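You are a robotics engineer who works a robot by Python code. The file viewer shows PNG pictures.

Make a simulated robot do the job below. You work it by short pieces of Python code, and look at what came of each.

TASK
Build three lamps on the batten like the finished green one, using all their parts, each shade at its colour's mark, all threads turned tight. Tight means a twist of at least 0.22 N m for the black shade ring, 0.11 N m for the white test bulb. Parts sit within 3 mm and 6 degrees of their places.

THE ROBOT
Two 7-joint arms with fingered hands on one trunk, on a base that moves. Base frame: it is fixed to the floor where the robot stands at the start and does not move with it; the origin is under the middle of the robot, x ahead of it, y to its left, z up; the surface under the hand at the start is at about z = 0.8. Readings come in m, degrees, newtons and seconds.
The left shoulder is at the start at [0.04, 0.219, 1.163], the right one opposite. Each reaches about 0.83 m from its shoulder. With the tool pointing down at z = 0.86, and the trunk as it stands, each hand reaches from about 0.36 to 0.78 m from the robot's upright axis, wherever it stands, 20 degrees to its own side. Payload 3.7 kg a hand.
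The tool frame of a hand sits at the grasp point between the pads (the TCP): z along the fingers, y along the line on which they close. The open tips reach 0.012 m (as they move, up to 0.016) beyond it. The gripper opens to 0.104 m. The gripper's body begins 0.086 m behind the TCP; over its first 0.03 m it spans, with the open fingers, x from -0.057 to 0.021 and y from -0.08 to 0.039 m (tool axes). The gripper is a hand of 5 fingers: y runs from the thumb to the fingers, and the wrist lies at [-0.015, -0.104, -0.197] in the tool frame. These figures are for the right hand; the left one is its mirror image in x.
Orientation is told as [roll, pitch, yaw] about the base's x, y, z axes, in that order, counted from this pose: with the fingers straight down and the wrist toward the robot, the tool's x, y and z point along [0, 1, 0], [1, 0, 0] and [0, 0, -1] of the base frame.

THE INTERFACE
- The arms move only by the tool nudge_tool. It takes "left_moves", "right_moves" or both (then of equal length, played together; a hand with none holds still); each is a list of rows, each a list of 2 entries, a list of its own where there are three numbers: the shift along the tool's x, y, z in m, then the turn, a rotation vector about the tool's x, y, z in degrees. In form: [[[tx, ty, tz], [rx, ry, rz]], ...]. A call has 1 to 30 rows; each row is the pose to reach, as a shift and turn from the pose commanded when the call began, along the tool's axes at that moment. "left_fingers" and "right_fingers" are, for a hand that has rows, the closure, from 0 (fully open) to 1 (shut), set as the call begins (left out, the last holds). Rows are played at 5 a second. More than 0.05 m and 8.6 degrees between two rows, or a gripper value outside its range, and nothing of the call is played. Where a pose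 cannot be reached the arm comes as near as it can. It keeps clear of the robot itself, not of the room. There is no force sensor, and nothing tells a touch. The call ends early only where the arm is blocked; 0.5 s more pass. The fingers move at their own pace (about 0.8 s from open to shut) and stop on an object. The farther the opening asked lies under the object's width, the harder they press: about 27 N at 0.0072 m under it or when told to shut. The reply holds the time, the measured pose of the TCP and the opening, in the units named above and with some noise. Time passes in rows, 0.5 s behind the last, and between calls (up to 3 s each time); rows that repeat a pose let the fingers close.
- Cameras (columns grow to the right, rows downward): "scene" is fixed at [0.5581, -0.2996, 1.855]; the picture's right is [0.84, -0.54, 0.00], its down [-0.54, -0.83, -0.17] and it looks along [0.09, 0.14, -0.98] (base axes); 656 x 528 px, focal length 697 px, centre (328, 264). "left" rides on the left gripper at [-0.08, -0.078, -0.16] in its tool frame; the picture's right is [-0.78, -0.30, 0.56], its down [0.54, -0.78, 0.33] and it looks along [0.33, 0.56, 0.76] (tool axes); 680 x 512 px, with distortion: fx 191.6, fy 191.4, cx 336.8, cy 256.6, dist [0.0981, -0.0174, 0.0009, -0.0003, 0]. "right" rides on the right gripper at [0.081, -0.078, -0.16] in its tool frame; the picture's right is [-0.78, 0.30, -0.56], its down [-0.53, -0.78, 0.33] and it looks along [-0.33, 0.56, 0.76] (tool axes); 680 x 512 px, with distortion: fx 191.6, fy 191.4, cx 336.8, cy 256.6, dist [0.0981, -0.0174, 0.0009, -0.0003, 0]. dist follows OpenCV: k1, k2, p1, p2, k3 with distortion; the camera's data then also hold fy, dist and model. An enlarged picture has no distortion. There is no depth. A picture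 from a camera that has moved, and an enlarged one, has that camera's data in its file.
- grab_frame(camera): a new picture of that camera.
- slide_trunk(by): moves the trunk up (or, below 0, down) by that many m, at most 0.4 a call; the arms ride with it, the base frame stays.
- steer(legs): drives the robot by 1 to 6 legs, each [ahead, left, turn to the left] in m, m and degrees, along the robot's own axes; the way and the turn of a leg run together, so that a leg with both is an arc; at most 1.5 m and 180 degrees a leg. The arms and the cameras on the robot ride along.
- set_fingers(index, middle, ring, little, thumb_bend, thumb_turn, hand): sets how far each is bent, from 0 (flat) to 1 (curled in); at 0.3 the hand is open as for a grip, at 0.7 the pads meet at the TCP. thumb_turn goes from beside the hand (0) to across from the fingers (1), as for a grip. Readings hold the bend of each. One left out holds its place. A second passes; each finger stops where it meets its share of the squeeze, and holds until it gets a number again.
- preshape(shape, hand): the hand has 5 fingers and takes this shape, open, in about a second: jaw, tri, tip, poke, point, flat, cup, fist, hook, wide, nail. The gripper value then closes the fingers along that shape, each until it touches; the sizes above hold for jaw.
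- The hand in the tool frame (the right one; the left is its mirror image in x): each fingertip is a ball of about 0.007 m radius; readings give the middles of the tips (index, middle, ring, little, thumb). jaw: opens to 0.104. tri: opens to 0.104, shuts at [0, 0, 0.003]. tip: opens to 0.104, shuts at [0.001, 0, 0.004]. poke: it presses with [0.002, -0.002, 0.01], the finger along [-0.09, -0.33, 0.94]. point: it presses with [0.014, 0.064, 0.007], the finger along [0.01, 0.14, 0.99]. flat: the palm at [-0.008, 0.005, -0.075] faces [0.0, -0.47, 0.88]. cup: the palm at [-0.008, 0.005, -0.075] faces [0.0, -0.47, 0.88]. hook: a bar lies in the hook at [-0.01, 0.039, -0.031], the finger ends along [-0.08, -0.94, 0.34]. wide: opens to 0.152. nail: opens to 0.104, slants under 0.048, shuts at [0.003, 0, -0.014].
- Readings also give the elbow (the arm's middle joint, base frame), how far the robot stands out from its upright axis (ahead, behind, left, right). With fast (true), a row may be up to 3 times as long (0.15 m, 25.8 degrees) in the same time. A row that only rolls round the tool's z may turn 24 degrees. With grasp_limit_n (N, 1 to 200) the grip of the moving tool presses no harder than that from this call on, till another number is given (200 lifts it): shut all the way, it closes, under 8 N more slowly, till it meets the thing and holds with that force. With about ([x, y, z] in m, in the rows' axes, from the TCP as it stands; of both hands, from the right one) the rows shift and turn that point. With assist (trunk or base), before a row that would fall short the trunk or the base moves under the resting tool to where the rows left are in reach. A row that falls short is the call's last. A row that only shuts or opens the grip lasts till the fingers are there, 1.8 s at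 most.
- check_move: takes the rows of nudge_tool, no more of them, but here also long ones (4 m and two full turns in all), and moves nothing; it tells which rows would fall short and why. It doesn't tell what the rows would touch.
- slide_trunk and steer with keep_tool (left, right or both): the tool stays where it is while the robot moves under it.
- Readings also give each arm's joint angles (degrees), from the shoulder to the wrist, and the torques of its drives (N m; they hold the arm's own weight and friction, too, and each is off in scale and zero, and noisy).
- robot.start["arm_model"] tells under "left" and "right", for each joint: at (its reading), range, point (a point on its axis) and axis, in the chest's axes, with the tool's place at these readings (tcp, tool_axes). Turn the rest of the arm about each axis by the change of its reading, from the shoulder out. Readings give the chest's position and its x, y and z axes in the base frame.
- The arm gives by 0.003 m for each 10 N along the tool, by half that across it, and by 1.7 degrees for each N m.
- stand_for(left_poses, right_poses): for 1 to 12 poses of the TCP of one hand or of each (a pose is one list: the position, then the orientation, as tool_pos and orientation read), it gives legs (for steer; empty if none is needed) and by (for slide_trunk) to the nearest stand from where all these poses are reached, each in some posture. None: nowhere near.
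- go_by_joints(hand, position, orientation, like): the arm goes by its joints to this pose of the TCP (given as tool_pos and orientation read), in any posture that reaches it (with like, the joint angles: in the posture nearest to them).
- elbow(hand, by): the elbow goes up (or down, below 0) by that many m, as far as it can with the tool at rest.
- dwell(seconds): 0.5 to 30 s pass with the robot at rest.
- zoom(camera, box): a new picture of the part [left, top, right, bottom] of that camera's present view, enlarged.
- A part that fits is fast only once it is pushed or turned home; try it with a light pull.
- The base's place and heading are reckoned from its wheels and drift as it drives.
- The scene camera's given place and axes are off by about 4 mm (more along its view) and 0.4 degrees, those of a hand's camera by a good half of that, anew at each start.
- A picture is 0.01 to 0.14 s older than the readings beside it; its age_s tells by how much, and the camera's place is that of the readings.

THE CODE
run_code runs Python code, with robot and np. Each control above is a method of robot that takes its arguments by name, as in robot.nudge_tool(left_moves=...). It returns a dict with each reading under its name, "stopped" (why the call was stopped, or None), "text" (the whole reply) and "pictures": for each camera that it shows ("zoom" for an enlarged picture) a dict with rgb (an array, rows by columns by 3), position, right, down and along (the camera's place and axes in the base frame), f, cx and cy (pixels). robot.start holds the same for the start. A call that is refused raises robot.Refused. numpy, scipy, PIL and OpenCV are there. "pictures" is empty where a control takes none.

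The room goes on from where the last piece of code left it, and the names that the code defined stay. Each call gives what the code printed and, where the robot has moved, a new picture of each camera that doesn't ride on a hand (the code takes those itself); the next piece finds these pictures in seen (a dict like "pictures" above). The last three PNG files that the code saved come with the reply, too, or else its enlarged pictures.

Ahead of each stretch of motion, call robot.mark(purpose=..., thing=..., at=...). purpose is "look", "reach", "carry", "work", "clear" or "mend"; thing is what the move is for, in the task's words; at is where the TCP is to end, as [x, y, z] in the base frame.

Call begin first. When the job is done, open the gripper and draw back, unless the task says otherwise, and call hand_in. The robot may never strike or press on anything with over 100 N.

Request:
begin()

```text
The code runs in /workdir/runs/start0.
time: 0.0
left_tool_pos: [0.4269, 0.0, 1.1311]
left_orientation: [0.0, 0.1, 0.1]
left_opening: 0.1034
left_shape: jaw
left_bend: [0.3, 0.3, 0.3, 0.3, 0.3, 0.97]
left_fingertips: [[-0.0059, 0.0582, 0.0027], [0.0111, 0.0594, 0.0041], [0.0281, 0.0597, 0.0], [0.0432, 0.057, -0.0195], [0.0007, -0.0585, 0.0014]]
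left_joint angles: [110.8, 19.4, -79.4, 109.9, 77.2, -99.8, 88.1]
left_joint torques: [14.15, 0.74, 4.68, -3.25, -0.81, 0.27, 0.19]
left_elbow: [0.324, 0.3069, 1.2738]
right_tool_pos: [0.3843, -0.3059, 1.1039]
right_orientation: [0.1, 0.0, -0.1]
right_opening: 0.1035
right_shape: jaw
right_bend: [0.3, 0.3, 0.3, 0.3, 0.3, 0.97]
right_fingertips: [[0.0051, 0.058, 0.0028], [-0.0111, 0.0589, 0.0043], [-0.0274, 0.0588, -0.0005], [-0.0425, 0.0572, -0.0185], [0.0004, -0.0593, 0.0028]]
right_joint angles: [-4.3, 107.2, 27.9, 130.1, -89.5, 70.5, -129.9]
right_joint torques: [7.06, 11.38, 4.7, -2.67, -0.63, -0.62, 0.15]
right_elbow: [0.0667, -0.5204, 1.262]
trunk travel left (down, up): [-0.4, 0.071]
robot x, y, heading: [-0.0004, -0.0033, -0.1]
stands out: [0.503, 0.344, 0.364, 0.597]
chest position: [0.0014, -0.0021, 1.1627]
chest axes: [[1.0, 0.0, -0.0014], [0.0, 1.0, 0.0015], [0.0014, -0.0015, 1.0]]
at 0 s; pictures: scene
```

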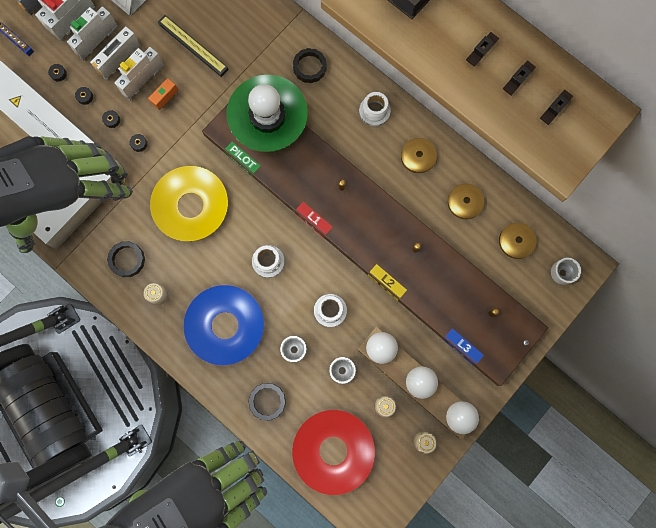

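```python
import json
print(robot.start.keys())
print(json.dumps(robot.start["arm_model"],default=str))
p=robot.start["pictures"]["scene"]
print({k:v for k,v in p.items() if k!='rgb'})
from PIL import Image
z1=robot.zoom(camera="scene",box=[200,40,340,180])
z2=robot.zoom(camera="scene",box=[230,230,380,400])
z3=robot.zoom(camera="scene",box=[340,300,500,470])
print(z1["text"])
```

```text
dict_keys(['stopped', 'text', 'time', 'left_tool_pos', 'left_orientation', 'left_opening', 'left_shape', 'left_bend', 'left_fingertips', 'left_joint angles', 'left_joint torques', 'left_elbow', 'right_tool_pos', 'right_orientation', 'right_opening', 'right_shape', 'right_bend', 'right_fingertips', 'right_joint angles', 'right_joint torques', 'right_elbow', 'trunk travel left (down, up)', 'robot x, y, heading', 'stands out', 'chest position', 'chest axes', 'pictures', 'arm_model'])
{"left": {"at": [110.8, 19.36, -79.42, 109.92, 77.21, -99.77, 88.14], "range": [[-66.0, 170.0], [-23.0, 147.0], [-147.0, 147.0], [2.0, 144.0], [-164.0, 164.0], [-115.0, 115.0], [-172.0, 172.0]], "point": [[0.0384, 0.1524, 0.0004], [0.0384, 0.2209, 0.0003], [0.1223, 0.2525, 0.0323], [0.3228, 0.3076, 0.1126], [0.3339, 0.2153, 0.1356], [0.3188, 0.0193, 0.1669], [0.352, 0.0192, 0.123]], "axis": [[0.0, -1.0, 0.0015], [-0.3563, 0.0014, 0.9344], [-0.8815, -0.3319, -0.3357], [0.4071, -0.1746, -0.8965], [0.0757, 0.9846, -0.1574], [-0.7975, -0.0349, -0.6024], [-0.6028, 0.0015, 0.7979]], "slides": [false, false, false, false, false, false, false], "tcp": [0.4235, 0.0038, -0.0302], "tool_axes": [[-0.001, 1.0, -0.0027], [1.0, 0.0011, 0.0012], [0.0012, -0.0027, -1.0]]}, "right": {"at": [-4.35, 107.25, 27.87, 130.13, -89.5, 70.5, -129.94], "range": [[-66.0, 170.0], [-23.0, 147.0], [-147.0, 147.0], [2.0, 144.0], [-164.0, 164.0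], [-115.0, 115.0], [-172.0, 172.0]], "point": [[0.0384, -0.1489, 0.0009], [0.0384, -0.2174, 0.001], [0.0405, -0.3082, 0.0292], [0.0637, -0.5174, 0.1028], [0.14, -0.4626, 0.1215], [0.2765, -0.3189, 0.1411], [0.3097, -0.319, 0.0972]], "axis": [[0.0, -1.0, 0.0015], [-0.9972, 0.0001, 0.0745], [0.0221, -0.9546, 0.2971], [-0.4033, 0.2635, 0.8763], [0.6852, 0.7217, 0.0984], [-0.61, 0.6424, -0.4639], [0.6039, -0.0022, -0.797]], "slides": [false, false, false, false, false, false, false], "tcp": [0.3815, -0.3044, -0.0559], "tool_axes": [[0.0018, 1.0, -0.0014], [1.0, -0.0018, 0.0026], [0.0026, -0.0014, -1.0]]}}
{'position': array([ 0.5581, -0.2996,  1.855 ]), 'right': array([ 0.8386, -0.5447,  0.    ]), 'down': array([-0.5365, -0.8261, -0.1724]), 'along': array([ 0.0939,  0.1446, -0.985 ]), 'f': 697.2, 'cx': 328.0, 'cy': 264.0, 'age_s': 0.023}
3.77 times; it has an f, cx and cy of its own
at 0 s; pictures: 002_zoom.png, 003_zoom.png, 004_zoom.png
```

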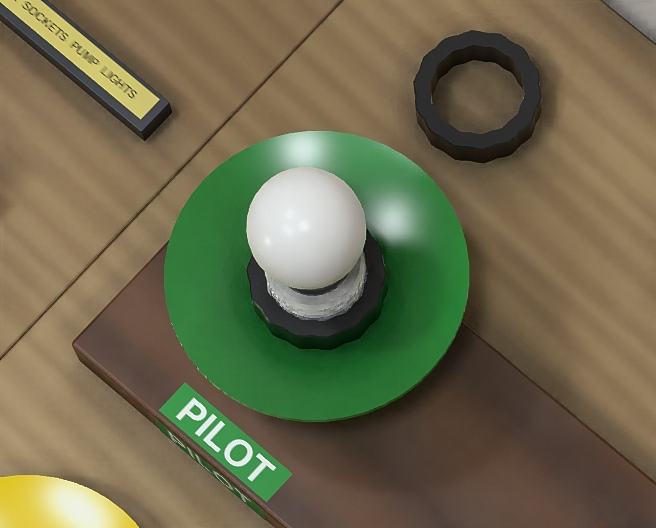

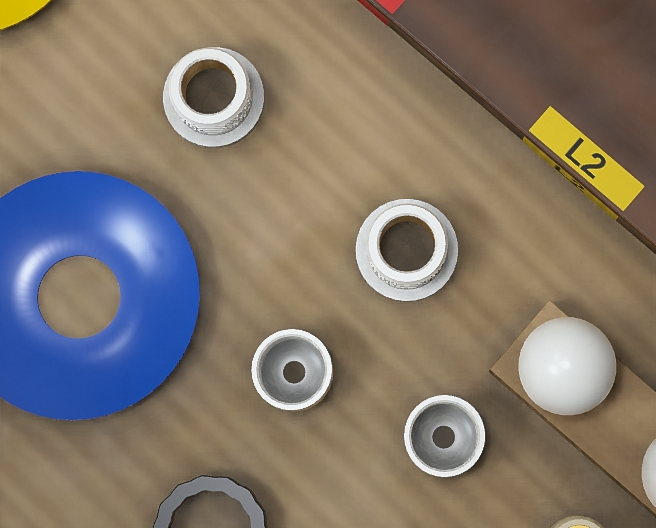

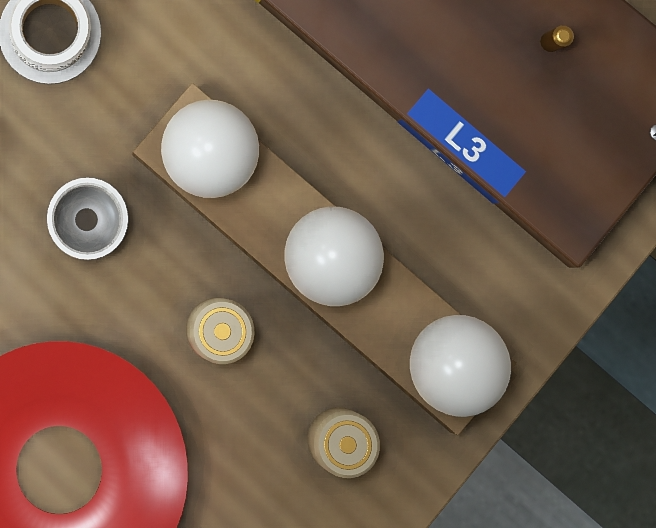

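```python
z1=robot.zoom(camera="scene",box=[340,80,460,200])
z2=robot.zoom(camera="scene",box=[470,200,600,330])
z3=robot.zoom(camera="scene",box=[90,160,240,320])
```

```text
at 0 s; pictures: 005_zoom.png, 006_zoom.png, 007_zoom.png
```

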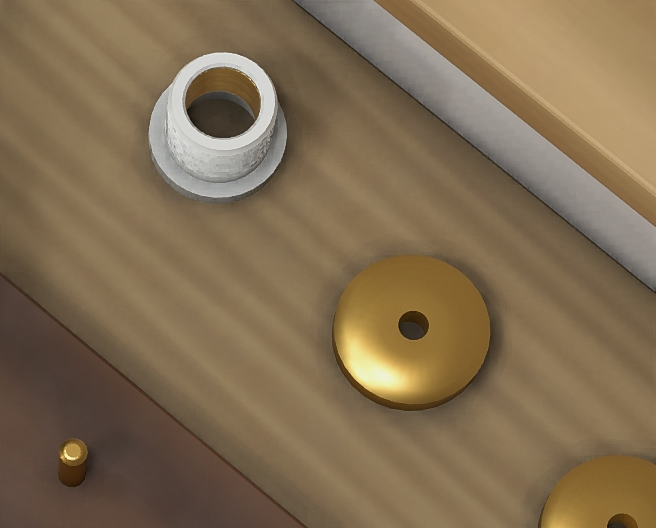

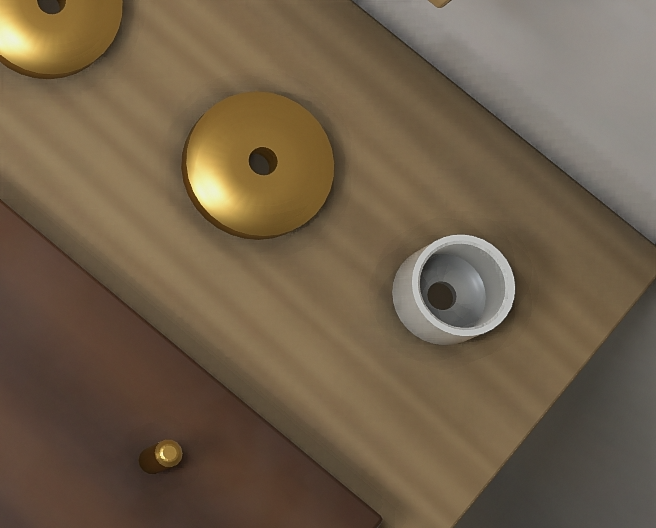

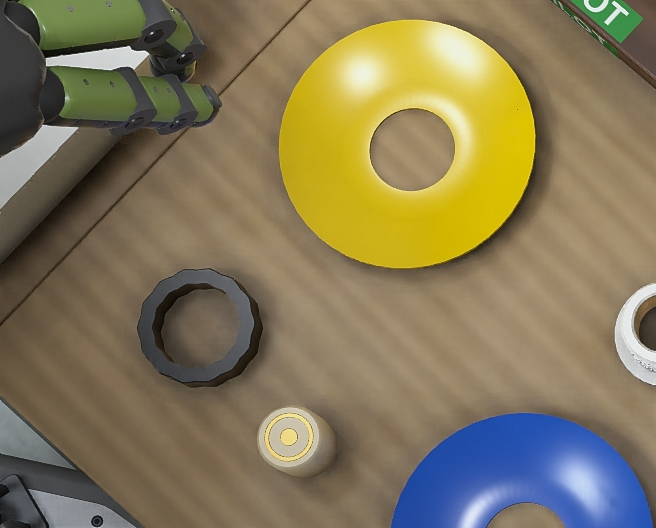

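```python
l=robot.grab_frame(camera="left"); r=robot.grab_frame(camera="right")
for n,x in (("left",l),("right",r)):
    p=x["pictures"][n]
    print({k:v for k,v in p.items() if k!='rgb'})
    Image.fromarray(p["rgb"]).resize((1360,1024),Image.LANCZOS).save(n+".png")
```

```text
{'position': array([ 0.3486, -0.0814,  1.2914]), 'right': array([-0.2957, -0.7766, -0.5562]), 'down': array([-0.7778,  0.5337, -0.3318]), 'along': array([ 0.5545,  0.3345, -0.7619]), 'f': 191.6, 'cx': 336.8, 'cy': 256.6, 'fy': 191.4, 'dist': array([ 0.0981, -0.0174,  0.0009, -0.0003,  0.    ]), 'model': 'radial', 'age_s': 0.049}
{'position': array([ 0.3058, -0.2288,  1.2643]), 'right': array([ 0.2951, -0.7776,  0.5552]), 'down': array([-0.7782, -0.5327, -0.3324]), 'along': array([ 0.5543, -0.334 , -0.7623]), 'f': 191.6, 'cx': 336.8, 'cy': 256.6, 'fy': 191.4, 'dist': array([ 0.0981, -0.0174,  0.0009, -0.0003,  0.    ]), 'model': 'radial', 'age_s': 0.035}
at 0 s; pictures: left.png, right.png
```

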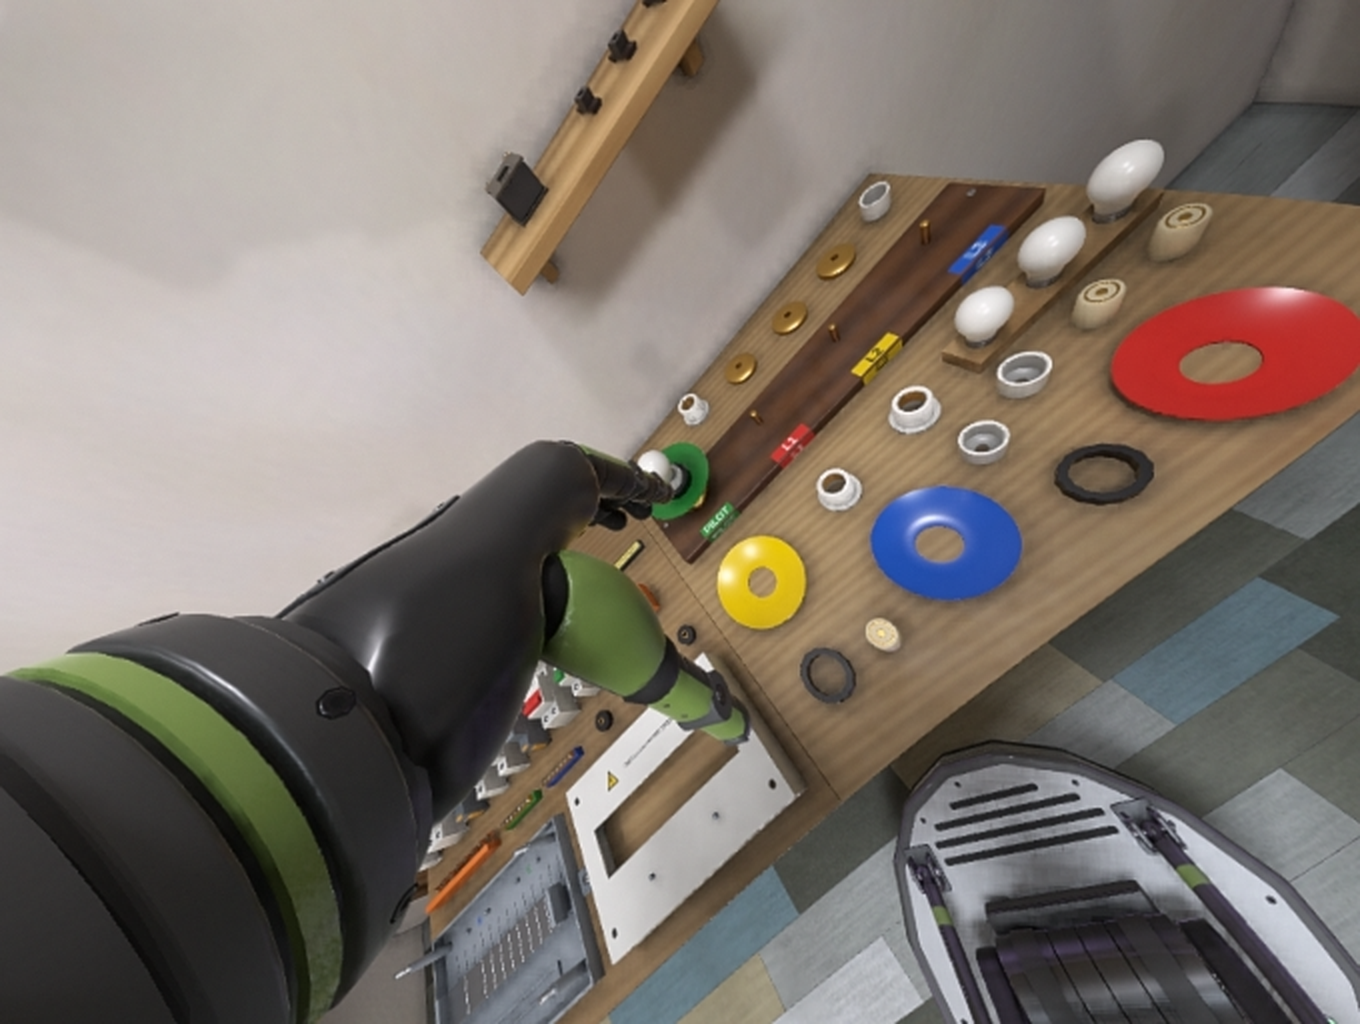

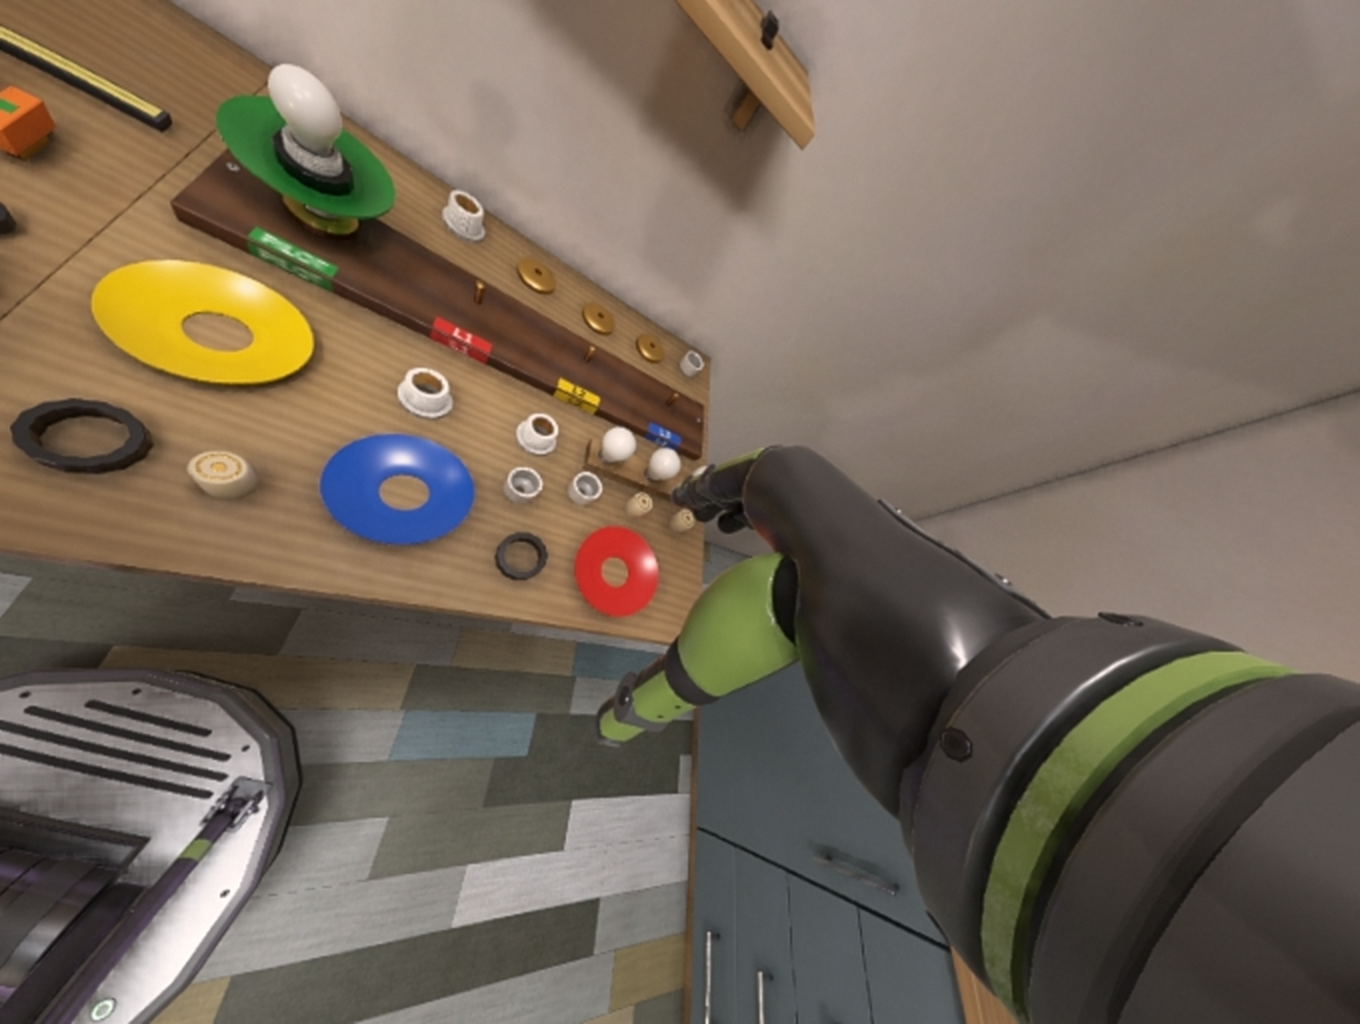

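```python
za=robot.zoom(camera="right",box=[100,20,210,130])
zb=robot.zoom(camera="right",box=[205,80,305,180])
zc=robot.zoom(camera="right",box=[250,180,360,290])
for z in (za,zb,zc): print(z["text"], {k:v for k,v in z["pictures"]["zoom"].items() if k!='rgb'})
```

```text
5.17 times; it has an f, cx and cy of its own {'position': array([ 0.3058, -0.2288,  1.2643]), 'right': array([ 0.2951, -0.7776,  0.5552]), 'down': array([-0.7782, -0.5327, -0.3324]), 'along': array([ 0.5543, -0.334 , -0.7623]), 'f': 991.2, 'cx': 1185.9, 'cy': 1104.2, 'age_s': 0.035}
5.51 times; it has an f, cx and cy of its own {'position': array([ 0.3058, -0.2288,  1.2643]), 'right': array([ 0.2951, -0.7776,  0.5552]), 'down': array([-0.7782, -0.5327, -0.3324]), 'along': array([ 0.5543, -0.334 , -0.7623]), 'f': 1055.3, 'cx': 767.4, 'cy': 915.5, 'age_s': 0.035}
4.72 times; it has an f, cx and cy of its own {'position': array([ 0.3058, -0.2288,  1.2643]), 'right': array([ 0.2951, -0.7776,  0.5552]), 'down': array([-0.7782, -0.5327, -0.3324]), 'along': array([ 0.5543, -0.334 , -0.7623]), 'f': 903.6, 'cx': 486.0, 'cy': 356.3, 'age_s': 0.035}
at 0 s; pictures: 010_zoom.png, 011_zoom.png, 012_zoom.png
```

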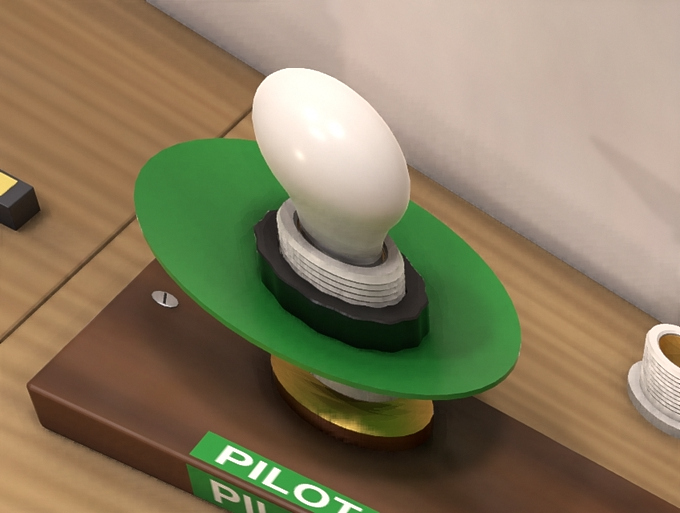

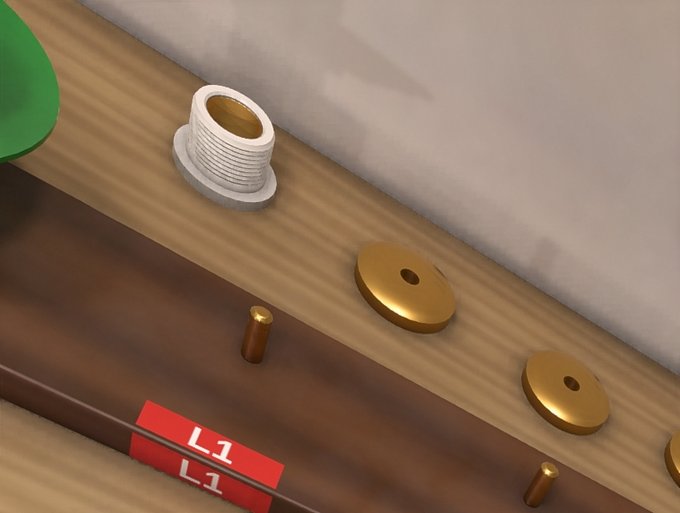

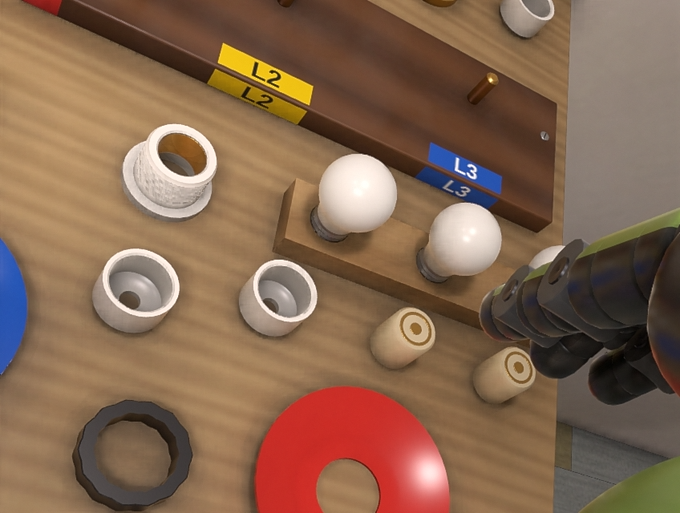

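```python
zd=robot.zoom(camera="left",box=[310,180,420,290])
ze=robot.zoom(camera="left",box=[430,140,540,250])
zf=robot.zoom(camera="left",box=[500,60,620,180])
```

```text
at 0 s; pictures: 013_zoom.png, 014_zoom.png, 015_zoom.png
```

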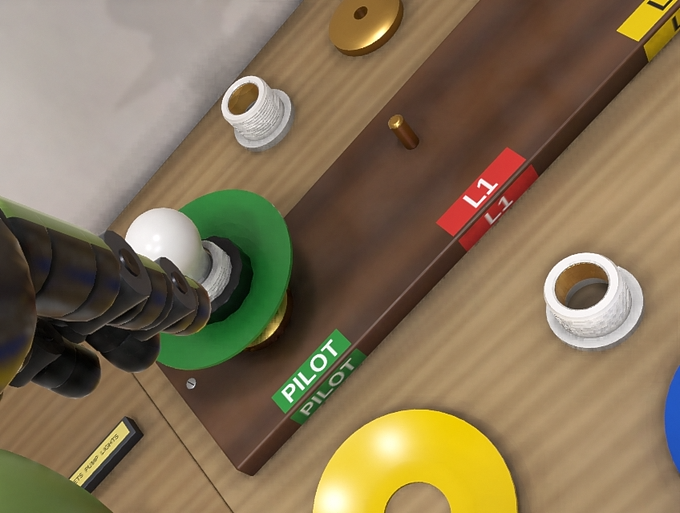

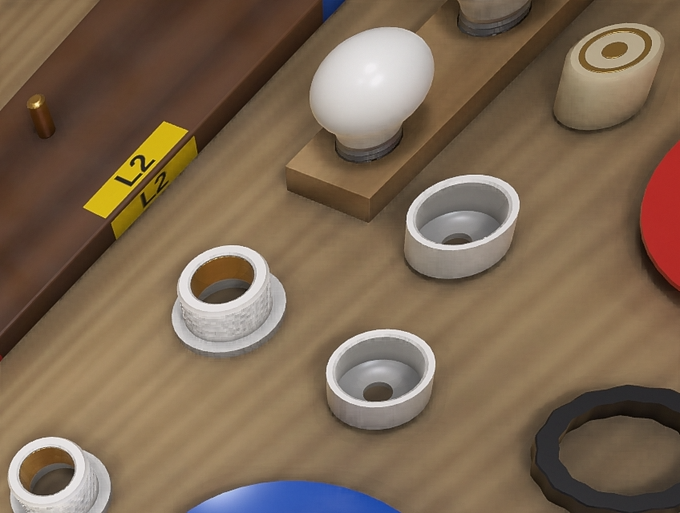

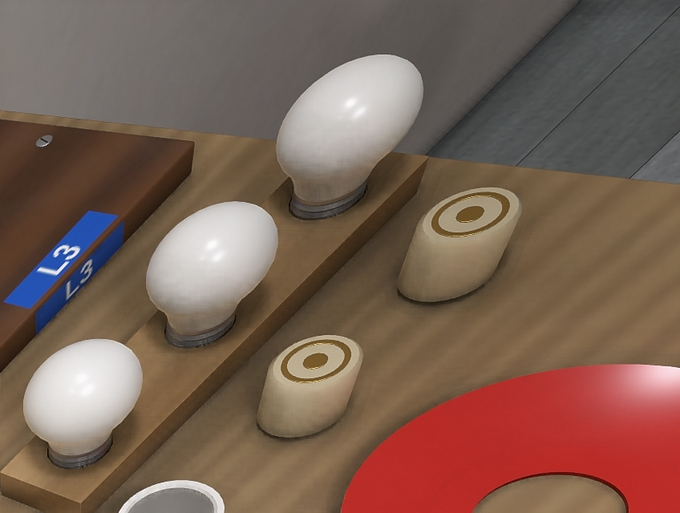

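```python
import cv2, pickle, os
from scipy.spatial.transform import Rotation as Rot
from scipy.optimize import least_squares
np.set_printoptions(precision=4,suppress=True,linewidth=160)
def camR(p):
    R=np.array([p['right'],p['down'],p['along']],float)
    u,s,vt=np.linalg.svd(R); return u@vt
def proj(p,P):
    P=np.atleast_2d(np.array(P,float)); Q=(P-p['position'])@camR(p).T
    x=Q[:,0]/Q[:,2]; y=Q[:,1]/Q[:,2]
    if 'dist' in p and p['dist'] is not None:
        k1,k2,p1,p2,k3=p['dist']; r2=x*x+y*y; k=1+k1*r2+k2*r2*r2+k3*r2**3
        x,y=x*k+2*p1*x*y+p2*(r2+2*x*x), y*k+p1*(r2+2*y*y)+2*p2*x*y
    return np.stack([p['f']*x+p['cx'],p.get('fy',p['f'])*y+p['cy']],1)
def ray(p,u,v):
    x=(u-p['cx'])/p['f']; y=(v-p['cy'])/p.get('fy',p['f'])
    if 'dist' in p and p['dist'] is not None:
        k1,k2,p1,p2,k3=p['dist']; x0,y0=x,y
        for _ in range(60):
            r2=x*x+y*y; k=1+k1*r2+k2*r2*r2+k3*r2**3
            x=(x0-2*p1*x*y-p2*(r2+2*x*x))/k; y=(y0-p1*(r2+2*y*y)-2*p2*x*y)/k
    d=camR(p).T@np.array([x,y,1.]); return np.array(p['position'],float), d/np.linalg.norm(d)
def onz(p,u,v,z):
    o,d=ray(p,u,v); return o+d*(z-o[2])/d[2]
def tri(*obs):
    A=np.zeros((3,3)); b=np.zeros(3); rs=[ray(*o) for o in obs]
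    for o,d in rs:
        M=np.eye(3)-np.outer(d,d); A+=M; b+=M@o
    P=np.linalg.solve(A,b)
    return P,[round(float(np.linalg.norm(np.cross(P-o,d)))*1000,1) for o,d in rs]
S0=robot.start["pictures"]["scene"]; L0=l["pictures"]["left"]; R0=r["pictures"]["right"]
pts={ # scene, left(x2), right(x2)
'stud1':((342,183),(753,413),(480,285)),
'stud2':((417,246),(832,327),(593,349)),
'stud3':((495,312),(924,223),(676,396)),
'rose1':((419,154),(741,367),(537,272)),
'rose2':((467,200),(789,316),(599,316)),
'rose3':((518,239),(835,259),(651,347)),
'shellA':((267,259),(836,484),(427,380)),
'shellB':((330,309),(912,401),(542,426)),
'shellC':((376,103),(689,403),(464,201)),
'cupA':((293,349),(984,436),(525,482)),
'cupB':((342,370),(1025,367),(587,485)),
'cupC':((568,270),(876,195),(694,360)),
'insA':((153,293),(882,634),(218,467)),
'insB':((386,407),(1102,292),(643,501)),
'insC':((426,443),(1188,217),(686,517)),
'ringA':((125,258),(828,675),(80,431)),
'ringB':((266,402),(1105,470),(522,555)),
'yellow':((190,205),(762,581),(217,330)),
'blue':((225,326),(940,544),(404,492)),
'red':((333,451),(1221,362),(615,572)),
'bulb1':((381,347),(985,312),(619,444)),
'bulb2':((422,382),(1052,245),(664,463)),
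}
for k,(s,a,b) in pts.items():
    print(k,*tri((S0,*s),(L0,a[0]/2,a[1]/2),(R0,b[0]/2,b[1]/2)), tri((L0,a[0]/2,a[1]/2),(R0,b[0]/2,b[1]/2))[0])
```

```text
stud1 [ 0.7389 -0.0585  0.8434] [0.8, 3.8, 4.4] [ 0.7312 -0.06    0.8513]
stud2 [ 0.7788 -0.2013  0.8439] [1.3, 3.5, 3.5] [ 0.7723 -0.2012  0.8497]
stud3 [ 0.8187 -0.3438  0.845 ] [1.1, 5.0, 5.2] [ 0.8158 -0.3433  0.8472]
rose1 [ 0.8714 -0.0776  0.8079] [1.6, 4.5, 4.5] [ 0.8481 -0.0811  0.8273]
rose2 [ 0.8925 -0.1791  0.8067] [1.3, 4.7, 5.1] [ 0.8724 -0.1784  0.8228]
rose3 [ 0.9225 -0.2738  0.8075] [2.1, 5.2, 5.1] [ 0.9111 -0.2725  0.8159]
shellA [ 0.5814 -0.0925  0.8326] [2.3, 2.9, 4.2] [ 0.5703 -0.0944  0.8505]
shellB [ 0.6203 -0.2075  0.8318] [1.1, 3.4, 4.1] [ 0.6129 -0.2062  0.8423]
shellC [0.8545 0.0232 0.8327] [1.7, 4.9, 6.3] [0.8272 0.0147 0.855 ]
cupA [ 0.5425 -0.228   0.8276] [2.1, 4.0, 4.3] [ 0.5371 -0.2271  0.8371]
cupB [ 0.5857 -0.2924  0.8285] [2.2, 4.4, 4.7] [ 0.5773 -0.2891  0.8414]
cupC [ 0.9505 -0.3529  0.8262] [2.0, 5.3, 5.0] [ 0.925  -0.3456  0.8439]
insA [ 0.4128 -0.044   0.8291] [1.7, 2.0, 3.1] [ 0.4103 -0.0461  0.8381]
insB [ 0.6103 -0.3702  0.8333] [1.6, 3.8, 4.1] [ 0.6012 -0.3642  0.8463]
insC [ 0.6292 -0.443   0.8343] [2.4, 4.8, 4.6] [ 0.6145 -0.4305  0.8543]
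ringA [0.4007 0.0297 0.8089] [2.6, 3.1, 3.3] [0.3973 0.0238 0.8231]
ringB [ 0.4673 -0.2703  0.8151] [2.3, 3.6, 4.3] [ 0.4627 -0.268   0.8265]
yellow [0.528  0.0507 0.8001] [1.1, 3.2, 4.0] [0.5233 0.0465 0.8101]
blue [ 0.4741 -0.1396  0.7975] [1.9, 3.0, 3.7] [ 0.4695 -0.1402  0.8096]
red [ 0.5108 -0.3837  0.8018] [2.8, 3.5, 3.7] [ 0.5058 -0.38    0.8115]
bulb1 [ 0.6489 -0.297   0.8586] [3.1, 4.1, 3.6] [ 0.6402 -0.2948  0.8685]
bulb2 [ 0.6702 -0.3682  0.8584] [2.3, 4.8, 4.7] [ 0.6574 -0.3615  0.8726]
at 0 s; pictures: none, as the robot has not moved
```

```python
th=np.radians(15.66); eD=np.array([np.cos(th),np.sin(th),0]); eS=np.array([-np.sin(th),np.cos(th),0])
def ds(P): return np.round([P@eD,P@eS,P[2]],3)
for n,uv in dict(front1=(57,265),front2=(200,405),front3=(330,528),backR=(618,264),backL=(300,10),right2=(408,528)).items():
    print(n,ds(onz(S0,*uv,0.797)))
print('shelf corner',[ (ds(a),b) for a,b in [tri((S0,563,198),(R0,814/2,133/2))]])
print('shelf',ds(onz(S0,563,198,1.15)),ds(onz(S0,640,110,1.15)))
# base outline
print('base',[np.round(onz(S0,*uv,z),3) for uv,z in (((181,410),0.25),((160,335),0.25),((160,470),0.25))])
print(tri((S0,167,400),(L0,1000/2,755/2)))
def view(cam,target,fov_m,size=700,pic=None):
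    """enlarged picture around a base point, re-rendered upright"""
    p0=robot.grab_frame(camera=cam)["pictures"][cam] if pic is None else pic
    return p0
zz=robot.zoom(camera="right",box=[0,250,200,420])
zz=robot.zoom(camera="right",box=[200,280,400,450])
zz=robot.zoom(camera="left",box=[400,320,680,512])
```

```text
front1 [ 0.319 -0.004  0.797]
front2 [ 0.31  -0.314  0.797]
front3 [ 0.307 -0.575  0.797]
backR [ 0.891 -0.652  0.797]
backL [ 0.884 -0.002  0.797]
right2 [ 0.381 -0.659  0.797]
shelf corner [(array([ 0.761, -0.496,  1.156]), [0.6, 0.6])]
shelf [ 0.764 -0.496  1.15 ] [ 0.895 -0.498  1.15 ]
base [array([ 0.251, -0.164,  0.25 ]), array([0.297, 0.007, 0.25 ]), array([ 0.145, -0.25 ,  0.25 ])]
(array([ 0.2043, -0.0752, -0.0076]), [31.7, 31.7])
at 0 s; pictures: 016_zoom.png, 017_zoom.png, 018_zoom.png
```

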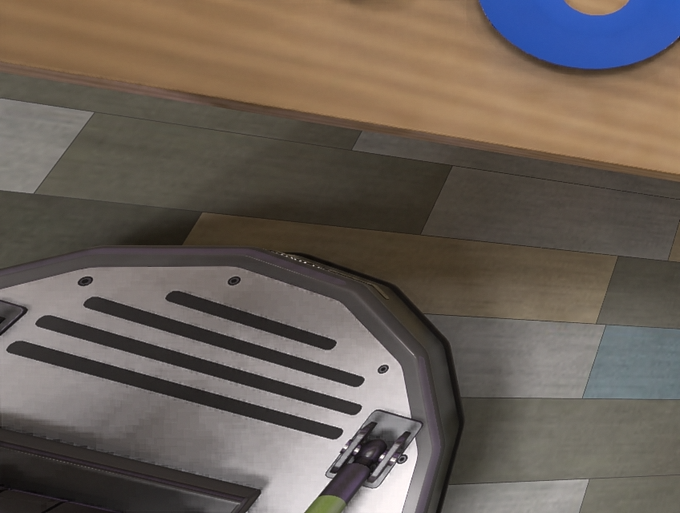

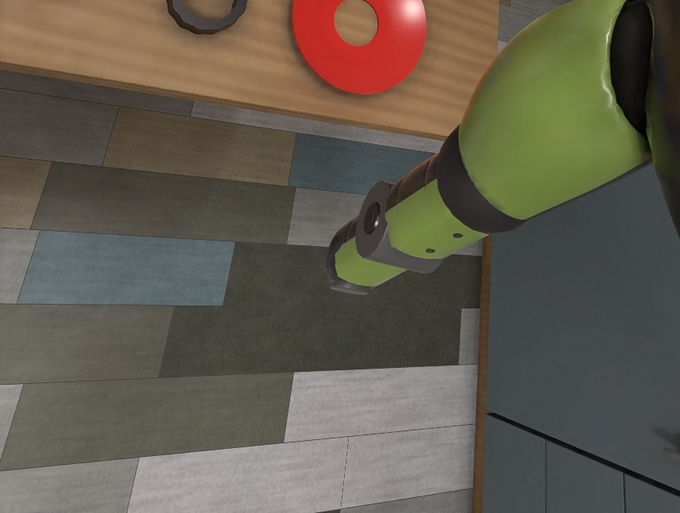

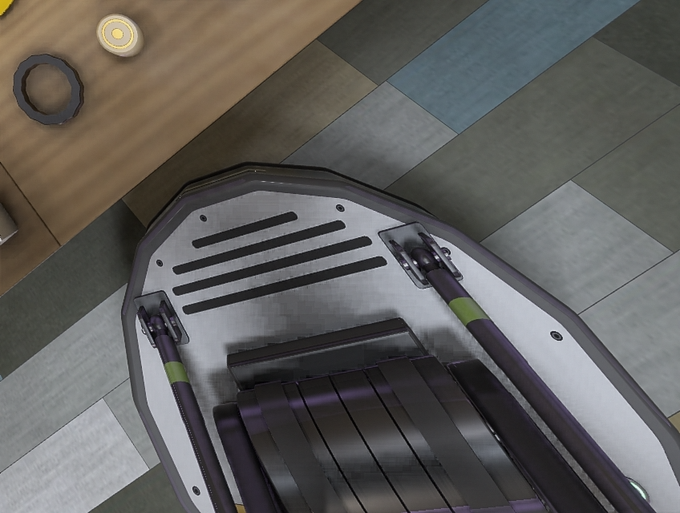

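```python
AM=robot.start["arm_model"]
R00=np.array([[0,1,0],[1,0,0],[0,0,-1.]]).T   # columns tool x,y,z
def ori2R(o): return Rot.from_euler('xyz',o,degrees=True).as_matrix()@R00
def R2ori(R): return Rot.from_matrix(R@R00.T).as_euler('xyz',degrees=True)
def rodr(a,t):
    K=np.array([[0,-a[2],a[1]],[a[2],0,-a[0]],[-a[1],a[0],0]]); return np.eye(3)+np.sin(t)*K+(1-np.cos(t))*K@K
ARM={h:dict(at=np.array(AM[h]['at']),rng=np.array(AM[h]['range']),pt=np.array(AM[h]['point']),ax=np.array([np.array(a)/np.linalg.norm(a) for a in AM[h]['axis']]),tcp=np.array(AM[h]['tcp']),R=np.array(AM[h]['tool_axes']).T) for h in AM}
def fk(h,q):
    A=ARM[h]; R=np.eye(3); t=np.zeros(3); P=[];X=[]
    for i in range(7):
        P.append(R@A['pt'][i]+t); X.append(R@A['ax'][i])
        Ri=rodr(A['ax'][i],np.radians(q[i]-A['at'][i])); ti=A['pt'][i]-Ri@A['pt'][i]
        t=R@ti+t; R=R@Ri
    return R@A['tcp']+t, R@A['R'], np.array(P), np.array(X)
def ik(h,p,R,q0,margin=3,it=60):
    A=ARM[h]; q=np.array(q0,float); lo=A['rng'][:,0]+margin; hi=A['rng'][:,1]-margin
    for k in range(it):
        pp,RR,P,X=fk(h,q)
        e=np.r_[p-pp,0.2*Rot.from_matrix(R@RR.T).as_rotvec()]
        if np.linalg.norm(e)<3e-4: return q,True
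        J=np.vstack([np.cross(X,pp-P).T,0.2*X.T]); w=np.ones(7)
        for _ in range(3):
            Jw=J*w; dq=np.degrees(Jw.T@np.linalg.solve(Jw@Jw.T+2e-4*np.eye(6),e))
            bad=((q>=hi-1e-6)&(dq>0))|((q<=lo+1e-6)&(dq<0))
            if not bad.any(): break
            w[bad]=0
        m=np.abs(dq).max()
        if m>15: dq*=15/m
        q=np.clip(q+dq,lo,hi)
    return q,False
def yawrange(h,p,y0,q0,step=10):
    q,ok=ik(h,p,ori2R([0,0,y0]),q0,it=150)
    if not ok: return None
    out=[]
    for sg in (-1,1):
        y=y0;qq=q
        while abs(y-y0)<260:
            q2,ok=ik(h,p,ori2R([0,0,y+sg*step]),qq,it=30)
            if not ok: break
            y+=sg*step;qq=q2
        out.append(y)
    return out
qR=ARM['right']['at']
for zrel in (-0.36,-0.26,-0.16):
  print('z rel chest',zrel)
  for x in (0.25,0.3,0.4,0.5,0.6,0.65,0.7,0.75):
    print(x,[ (y,yawrange('right',np.array([x,y,zrel]),20,qR)) for y in (0.15,0,-0.15,-0.3,-0.45)])
```

```text
z rel chest -0.36
0.25 [(0.15, None), (0, None), (-0.15, None), (-0.3, None), (-0.45, None)]
0.3 [(0.15, None), (0, None), (-0.15, None), (-0.3, [0, 30]), (-0.45, None)]
0.4 [(0.15, None), (0, None), (-0.15, None), (-0.3, None), (-0.45, [0, 60])]
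0.5 [(0.15, None), (0, None), (-0.15, None), (-0.3, None), (-0.45, None)]
0.6 [(0.15, None), (0, None), (-0.15, None), (-0.3, None), (-0.45, None)]
0.65 [(0.15, None), (0, None), (-0.15, None), (-0.3, None), (-0.45, None)]
0.7 [(0.15, None), (0, None), (-0.15, None), (-0.3, None), (-0.45, None)]
0.75 [(0.15, None), (0, None), (-0.15, None), (-0.3, None), (-0.45, None)]
z rel chest -0.26
0.25 [(0.15, None), (0, None), (-0.15, None), (-0.3, None), (-0.45, None)]
0.3 [(0.15, None), (0, None), (-0.15, None), (-0.3, None), (-0.45, None)]
0.4 [(0.15, None), (0, None), (-0.15, [0, 50]), (-0.3, [-100, 80]), (-0.45, None)]
0.5 [(0.15, None), (0, None), (-0.15, [20, 40]), (-0.3, [-60, 20]), (-0.45, None)]
0.6 [(0.15, None), (0, None), (-0.15, None), (-0.3, None), (-0.45, None)]
0.65 [(0.15, None), (0, None), (-0.15, None), (-0.3, None), (-0.45, None)]
0.7 [(0.15, None), (0, None), (-0.15, None), (-0.3, None), (-0.45, None)]
0.75 [(0.15, None), (0, None), (-0.15, None), (-0.3, None), (-0.45, None)]
z rel chest -0.16
0.25 [(0.15, None), (0, None), (-0.15, None), (-0.3, None), (-0.45, None)]
0.3 [(0.15, None), (0, None), (-0.15, None), (-0.3, None), (-0.45, None)]
0.4 [(0.15, None), (0, None), (-0.15, [-30, 50]), (-0.3, [-240, 20]), (-0.45, None)]
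0.5 [(0.15, None), (0, None), (-0.15, [-10, 40]), (-0.3, [-90, 20]), (-0.45, None)]
0.6 [(0.15, None), (0, None), (-0.15, None), (-0.3, None), (-0.45, None)]
0.65 [(0.15, None), (0, None), (-0.15, None), (-0.3, None), (-0.45, None)]
0.7 [(0.15, None), (0, None), (-0.15, None), (-0.3, None), (-0.45, None)]
0.75 [(0.15, None), (0, None), (-0.15, None), (-0.3, None), (-0.45, None)]
at 0 s; pictures: none, as the robot has not moved
```

```python
p,R,P,X=fk('right',qR); print(p,R,P,X)
q,ok=ik('right',np.array([0.5,-0.2,-0.26]),ori2R([0,0,0]),qR,it=200); print(q,ok,fk('right',q)[0],R2ori(fk('right',q)[1]))
q,ok=ik('right',np.array([0.6,-0.2,-0.26]),ori2R([0,0,0]),qR,it=200); print(q,ok,fk('right',q)[0],R2ori(fk('right',q)[1]))
print(fk('right',[0,0,0,0,0,0,0]))
```

```text
[ 0.3815 -0.3044 -0.0559] [[ 0.0018  1.      0.0026]
 [ 1.     -0.0018 -0.0014]
 [-0.0014  0.0026 -1.    ]] [[ 0.0384 -0.1489  0.0009]
 [ 0.0384 -0.2174  0.001 ]
 [ 0.0405 -0.3082  0.0292]
 [ 0.0637 -0.5174  0.1028]
 [ 0.14   -0.4626  0.1215]
 [ 0.2765 -0.3189  0.1411]
 [ 0.3097 -0.319   0.0972]] [[ 0.     -1.      0.0015]
 [-0.9972  0.0001  0.0745]
 [ 0.0221 -0.9546  0.2971]
 [-0.4033  0.2635  0.8763]
 [ 0.6852  0.7217  0.0984]
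 [-0.61    0.6424 -0.4639]
 [ 0.6039 -0.0022 -0.797 ]]
[ -59.6076  140.9082   36.6476  114.9072 -129.0699   43.4808  -84.1867] True [ 0.4998 -0.2    -0.2599] [ 0.033  -0.0358 -0.0125]
[ -63.      144.       38.0373   96.1553 -116.2348   31.318  -100.4425] False [ 0.5836 -0.2131 -0.2462] [ 3.005  -2.3191  1.3736]
(array([ 0.0043, -0.2038, -0.8295]), array([[ 0.0001,  0.7994, -0.6007],
       [ 1.    , -0.001 , -0.0012],
       [-0.0015, -0.6007, -0.7994]]), array([[ 0.0384, -0.1489,  0.0009],
       [ 0.0384, -0.2174,  0.001 ],
       [ 0.0385, -0.2175, -0.0941],
       [ 0.0588, -0.2178, -0.3162],
       [ 0.039 , -0.218 , -0.4098],
       [ 0.0392, -0.2183, -0.609 ],
       [ 0.0393, -0.2185, -0.6641]]), array([[ 0.    , -1.    ,  0.0015],
       [-1.    , -0.    , -0.0014],
       [ 0.0014, -0.0014, -1.    ],
       [-0.    , -1.    ,  0.0015],
       [ 0.0014, -0.0016, -1.    ],
       [-0.0001, -1.    ,  0.0016],
       [ 0.0014, -0.0015, -1.    ]]))
at 0 s; pictures: none, as the robot has not moved
```

```python
Z={}
for h in ('left','right'):
    p,R,P,X=fk(h,[0]*7); Xr=np.round(X); Z[h]=dict(S=P[1],E=P[3]-P[1],W=P[5]-P[3],X=Xr,Rt=R,wt=R.T@(P[5]-p))
    print(h,Xr.tolist(),Z[h]['wt'],Z[h]['E'],Z[h]['W'])
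def wrap(a): return (a+180)%360-180
def iksw(h,p,R,sw,margin=3):
    """all solutions for swivel angles sw (deg; 0 = elbow straight down, + = outward/up). returns q[n,4,7], ok[n,4], elbow[n,3]"""
    z=Z[h]; W=p+R@z['wt']; v=W-z['S']; L=np.linalg.norm(v); E=z['E']*[1,0,1]; F=z['W']*[1,0,1]
    a,b=np.linalg.norm(E),np.linalg.norm(F); c=(L*L-a*a-b*b)/(2*a*b)
    if abs(c)>1: return None
    ang0=np.arctan2(F[0],-F[2])-np.arctan2(E[0],-E[2]); q4=np.arccos(c)-ang0
    R4=rodr(z['X'][3],q4); v0=E+R4@F; n0=v0/np.linalg.norm(v0); e0=E-(E@n0)*n0; e0/=np.linalg.norm(e0)
    B0=np.stack([n0,e0,np.cross(n0,e0)],1)
    n=v/L; dn=np.array([0,0,-1.])+n[2]*n; dn/=np.linalg.norm(dn); ou=np.cross(n,dn)*(1 if h=='left' else -1)
    s=np.radians(np.atleast_1d(sw)); e=np.cos(s)[:,None]*dn+np.sin(s)[:,None]*ou
    B=np.stack([np.tile(n,(len(s),1)),e,np.cross(n,e)],2); Rs=B@B0.T
    sg=[z['X'][0][1],z['X'][1][0],z['X'][2][2],1,z['X'][4][2],z['X'][5][1],z['X'][6][2]]
    import warnings
    with warnings.catch_warnings():
        warnings.simplefilter('ignore')
        s1=Rot.from_matrix(Rs).as_euler('YXZ',degrees=True)
        Rw=np.transpose(Rs@R4,(0,2,1))@(R@z['Rt'].T)
        w1=Rot.from_matrix(Rw).as_euler('ZYZ',degrees=True)
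    s2=np.stack([s1[:,0]+180,180-s1[:,1],s1[:,2]+180],1); w2=np.stack([w1[:,0]+180,-w1[:,1],w1[:,2]+180],1)
    q=np.stack([np.c_[sa,np.full(len(s),np.degrees(q4)),wa] for sa in (s1,s2) for wa in (w1,w2)],1)*np.array(sg)
    q=wrap(q); rg=ARM[h]['rng']
    mg=np.minimum(q-rg[:,0],rg[:,1]-q).min(2)
    return q,mg,z['S']+Rs@E
def swivel_of(h,q):
    p,R,P,X=fk(h,q); z=Z[h]; v=P[5]-z['S']; n=v/np.linalg.norm(v); dn=np.array([0,0,-1.])+n[2]*n; dn/=np.linalg.norm(dn); ou=np.cross(n,dn)*(1 if h=='left' else -1)
    e=P[3]-z['S']; return np.degrees(np.arctan2(e@ou,e@dn))
for h in ('left','right'):
    q=ARM[h]['at']; s=swivel_of(h,q); p,R,_,_=fk(h,q); print(h,s,q,'\n',iksw(h,p,R,[s])[0][0],iksw(h,p,R,[s])[1])
SW=np.arange(10,171,10)
def fmap(h,p,yaws=np.arange(-180,271,10),tilt=(0,0)):
    print('       '+''.join(('%-5d'%y) for y in yaws[::5]))
    rows=[['.']*len(yaws) for s in SW]
    for j,y in enumerate(yaws):
        o=iksw(h,np.array(p),ori2R([tilt[0],tilt[1],y]),SW)
        if o is None:
            for r_ in rows: r_[j]=' '
            continue
        for i in range(len(SW)):
            k=[str(b) for b in range(4) if o[1][i,b]>3]
            if k: rows[i][j]=k[0] if len(k)==1 else 'abcd'[int(k[0])] 
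    for s,r_ in zip(SW,rows): print('sw %3d '%s+''.join(r_))
for p in ([0.6,0,-0.28],[0.6,-0.15,-0.28],[0.6,-0.3,-0.28],[0.7,-0.2,-0.33],[0.3,-0.2,-0.33]):
    print(p); fmap('right',p)
```

```text
left [[0.0, -1.0, 0.0], [1.0, 0.0, 0.0], [-0.0, 0.0, 1.0], [0.0, -1.0, 0.0], [-0.0, 0.0, 1.0], [-0.0, -1.0, 0.0], [-0.0, 0.0, 1.0]] [ 0.015  -0.1044 -0.1973] [ 0.0205 -0.0005 -0.3172] [-0.0196 -0.0005 -0.2927]
right [[0.0, -1.0, 0.0], [-1.0, -0.0, -0.0], [0.0, -0.0, -1.0], [-0.0, -1.0, 0.0], [0.0, -0.0, -1.0], [-0.0, -1.0, 0.0], [0.0, -0.0, -1.0]] [-0.0149 -0.1045 -0.1972] [ 0.0204 -0.0004 -0.3172] [-0.0196 -0.0005 -0.2929]
left 95.51065981857253 [110.8   19.36 -79.42 109.92  77.21 -99.77  88.14] 
 [[ 110.8358   19.4582  -79.3327  109.9285   77.2652  -99.8526   88.0871]
 [ 110.8358   19.4582  -79.3327  109.9285 -102.7348   99.8526  -91.9129]
 [ -69.1642  160.5418  100.6673  109.9285   77.2652  -99.8526   88.0871]
 [ -69.1642  160.5418  100.6673  109.9285 -102.7348   99.8526  -91.9129]] [[ 15.1474  15.1474 -13.5418 -13.5418]]
right 94.82271672960528 [  -4.35  107.25   27.87  130.13  -89.5    70.5  -129.94] 
 [[ 175.9743   72.7103 -152.3575  130.1409   90.6444  -70.4964   49.9414]
 [ 175.9743   72.7103 -152.3575  130.1409  -89.3556   70.4964 -130.0586]
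 [  -4.0257  107.2897   27.6425  130.1409   90.6444  -70.4964   49.9414]
 [  -4.0257  107.2897   27.6425  130.1409  -89.3556   70.4964 -130.0586]] [[-5.9743 -5.9743 13.8591 13.8591]]
[0.6, 0, -0.28]
       -180 -130 -80  -30  20   70   120  170  220  270  
sw  10            ...aa000000aaaaaa                  
sw  20            ..0000000000aaaaa                  
sw  30            .00000000a00aaaaa                  
sw  40            .0000000aaa0aaaaa                  
sw  50            .000000aaaa00aaaa                  
sw  60            .aaaaaaaaaa00aaaa                  
sw  70            aaaaaaaaaaaa0aaaa                  
sw  80            aaaaaaaaaaaa0aaaa                  
sw  90            aaaaaaaaaaaa0aaaa                  
sw 100            aaaaaaaaaaaa0aaaa                  
sw 110            aaaaaaaaaaaa0aaaa                  
sw 120            .aaaaaaaaaaa0aaaa                  
sw 130            .aaaaaaaaaaaaaa11                  
sw 140            .aaaaaaaaaaaa1111                  
sw 150            .................                  
sw 160            .................                  
sw 170            .................                  
[0.6, -0.15, -0.28]
       -180 -130 -80  -30  20   70   120  170  220  270  
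sw  10         ...aaaa000000aaaaaaaa               ..
sw  20         ....000000000aaaaaaaa               ..
sw  30         ....0000000a00aaaaaaa               ..
sw  40         ....000000aa00aaaaaaa               ..
sw  50         ....0000aaaaa00aaaaaa               ..
sw  60         ...aaaaaaaaaa00aaaaaa               ..
sw  70         ..aaaaaaaaaaaa0aaaaaa               ..
sw  80         aaaaaaaaaaaaaa0aaaaaa               aa
sw  90         aaaaaaaaaaaaaa0aaaaaa               aa
sw 100         aaaaaaaaaaaaaa0aaaaaa               aa
sw 110         aaaaaaaaaaaaaa0aaaaaa               aa
sw 120         aaaaaaaaaaaaaa0aaaaaa               aa
sw 130         aaaaaaaaaaaaaaaaa1111               aa
sw 140         aaaaaaaaa.........111               aa
sw 150         .....................               ..
sw 160         .....................               ..
sw 170         .....................               ..
[0.6, -0.3, -0.28]
       -180 -130 -80  -30  20   70   120  170  220  270  
sw  10       a..aaaa000000aaaaaaaa               a..a
sw  20       ....0000000000aaaaaaa               ....
sw  30       ....0000000a00aaaaaaa               ....
sw  40       ....000000aaa00aaaaaa               ....
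sw  50       a...00000aaaa00aaaaaa               a...
sw  60       a..aaaaaaaaaaa0aaaaaa               a..a
sw  70       aaaaaaaaaaaaaa0aaaaaa               aaaa
sw  80       aaaaaaaaaaaaaa00aaaaa               aaaa
sw  90       aaaaaaaaaaaaaa00aaaaa               aaaa
sw 100       aaaaaaaaaaaaaa0aaaaaa               aaaa
sw 110       aaaaaaaaaaaaaa0aaaaaa               aaaa
sw 120       aaaaaaaaaaaaaa0aaaaaa               aaaa
sw 130       aaaaaaaaaaaaaa0aaa111               aaaa
sw 140       aaaaa...............1               aaaa
sw 150       .....................               ....
sw 160       .....................               ....
sw 170       .....................               ....
[0.7, -0.2, -0.33]
       -180 -130 -80  -30  20   70   120  170  220  270  
sw  10              aa00000aaa                       
sw  20              0000000aaa                       
sw  30              00000a0aaa                       
sw  40              0000aa0aaa                       
sw  50              000aaa00aa                       
sw  60              aaaaaaa0aa                       
sw  70              aaaaaaa0aa                       
sw  80              aaaaaaa0aa                       
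sw  90              aaaaaaa0aa                       
sw 100              aaaaaaa0aa                       
sw 110              aaaaaaa0aa                       
sw 120              aaaaaaa0aa                       
sw 130              aaaaaaa0aa                       
sw 140              aaaaaaaa11                       
sw 150              ..........                       
sw 160              ..........                       
sw 170              ..........                       
[0.3, -0.2, -0.33]
       -180 -130 -80  -30  20   70   120  170  220  270  
sw  10 .......................aa.....................
sw  20 .......................aaaa...................
sw  30 .......................aaaaa..................
sw  40 .......................aaaaaaa................
sw  50 .......................aaaaaaaaa..............
sw  60 .......................0aaaaaaaaaa............
sw  70 .......................0aaaaaaaaaaaa..........
sw  80 aaa....................0aaaaaaaaaaaaaaa.......
sw  90 aaaaaa.................00aaaaaaaaaaaaaaaaa....
sw 100 aaaaaaaaa111aa.........a0aaaaaaaaaaaaaaaaaaaa1
sw 110 aaaaaaaaaa111a.........a0aaaaaaaaaaaaaaaaaaaaa
sw 120 aaaaaaaaaa1111..........c....aaaaaaaaaaaaaaaaa
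sw 130 aaaaaaaaaa1111.........2c2ccc.....aaaaaaaaaaaa
sw 140 .......................22233cccc..............
sw 150 .......................ccccc33................
sw 160 ..............................................
sw 170 ..............................................
at 0 s; pictures: none, as the robot has not moved
```

```python
t1=robot.zoom(camera="scene",box=[0,290,270,528])["pictures"]["zoom"]
t2=robot.zoom(camera="right",box=[0,330,200,512])["pictures"]["zoom"]
t3=robot.zoom(camera="left",box=[450,380,680,512])["pictures"]["zoom"]
for P in ([0,0,0.8],[0.1,0,0.8],[0.15,0,0.8],[0.1,0,0.5],[0.1,0,0.3],[0.1,0,1.0]): print(P,proj(t1,P),proj(t2,P),proj(t3,P))
for hand,pose in (("right",[0.9505,-0.3529,0.82,0,0,15]),):
    print(robot.stand_for(right_poses=[[0.9505,-0.3529,0.82,0,0,15],[0.4673,-0.2703,0.81,0,0,90],[0.8545,0.0232,0.82,0,0,30]])["text"])
```

```text
[0, 0, 0.8] [[-220.1434  293.4213]] [[-1954.3022  1306.5883]] [[ 614.1118 1185.1918]]
[0.1, 0, 0.8] [[-86.7895 210.4128]] [[-850.8177  508.1977]] [[344.2622 695.5313]]
[0.15, 0, 0.8] [[-21.0121 169.4685]] [[-539.0243  282.6096]] [[247.8382 520.5634]]
[0.1, 0, 0.5] [[ 93.5008 210.9936]] [[-39.5391 247.3344]] [[243.2618 379.3905]]
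[0.1, 0, 0.3] [[175.0545 211.2563]] [[122.7906 195.1379]] [[215.7139 293.1632]]
[0.1, 0, 1.0] [[-277.2466  209.7994]] [[-20138.1774   6709.9689]] [[ 641.8714 1627.0761]]
legs: [[0.375, 0.0, 0.0], [0.0, 0.0, 15.0]]
by: 0.0
at 0 s; pictures: scene, 019_zoom.png, 020_zoom.png, 021_zoom.png
```

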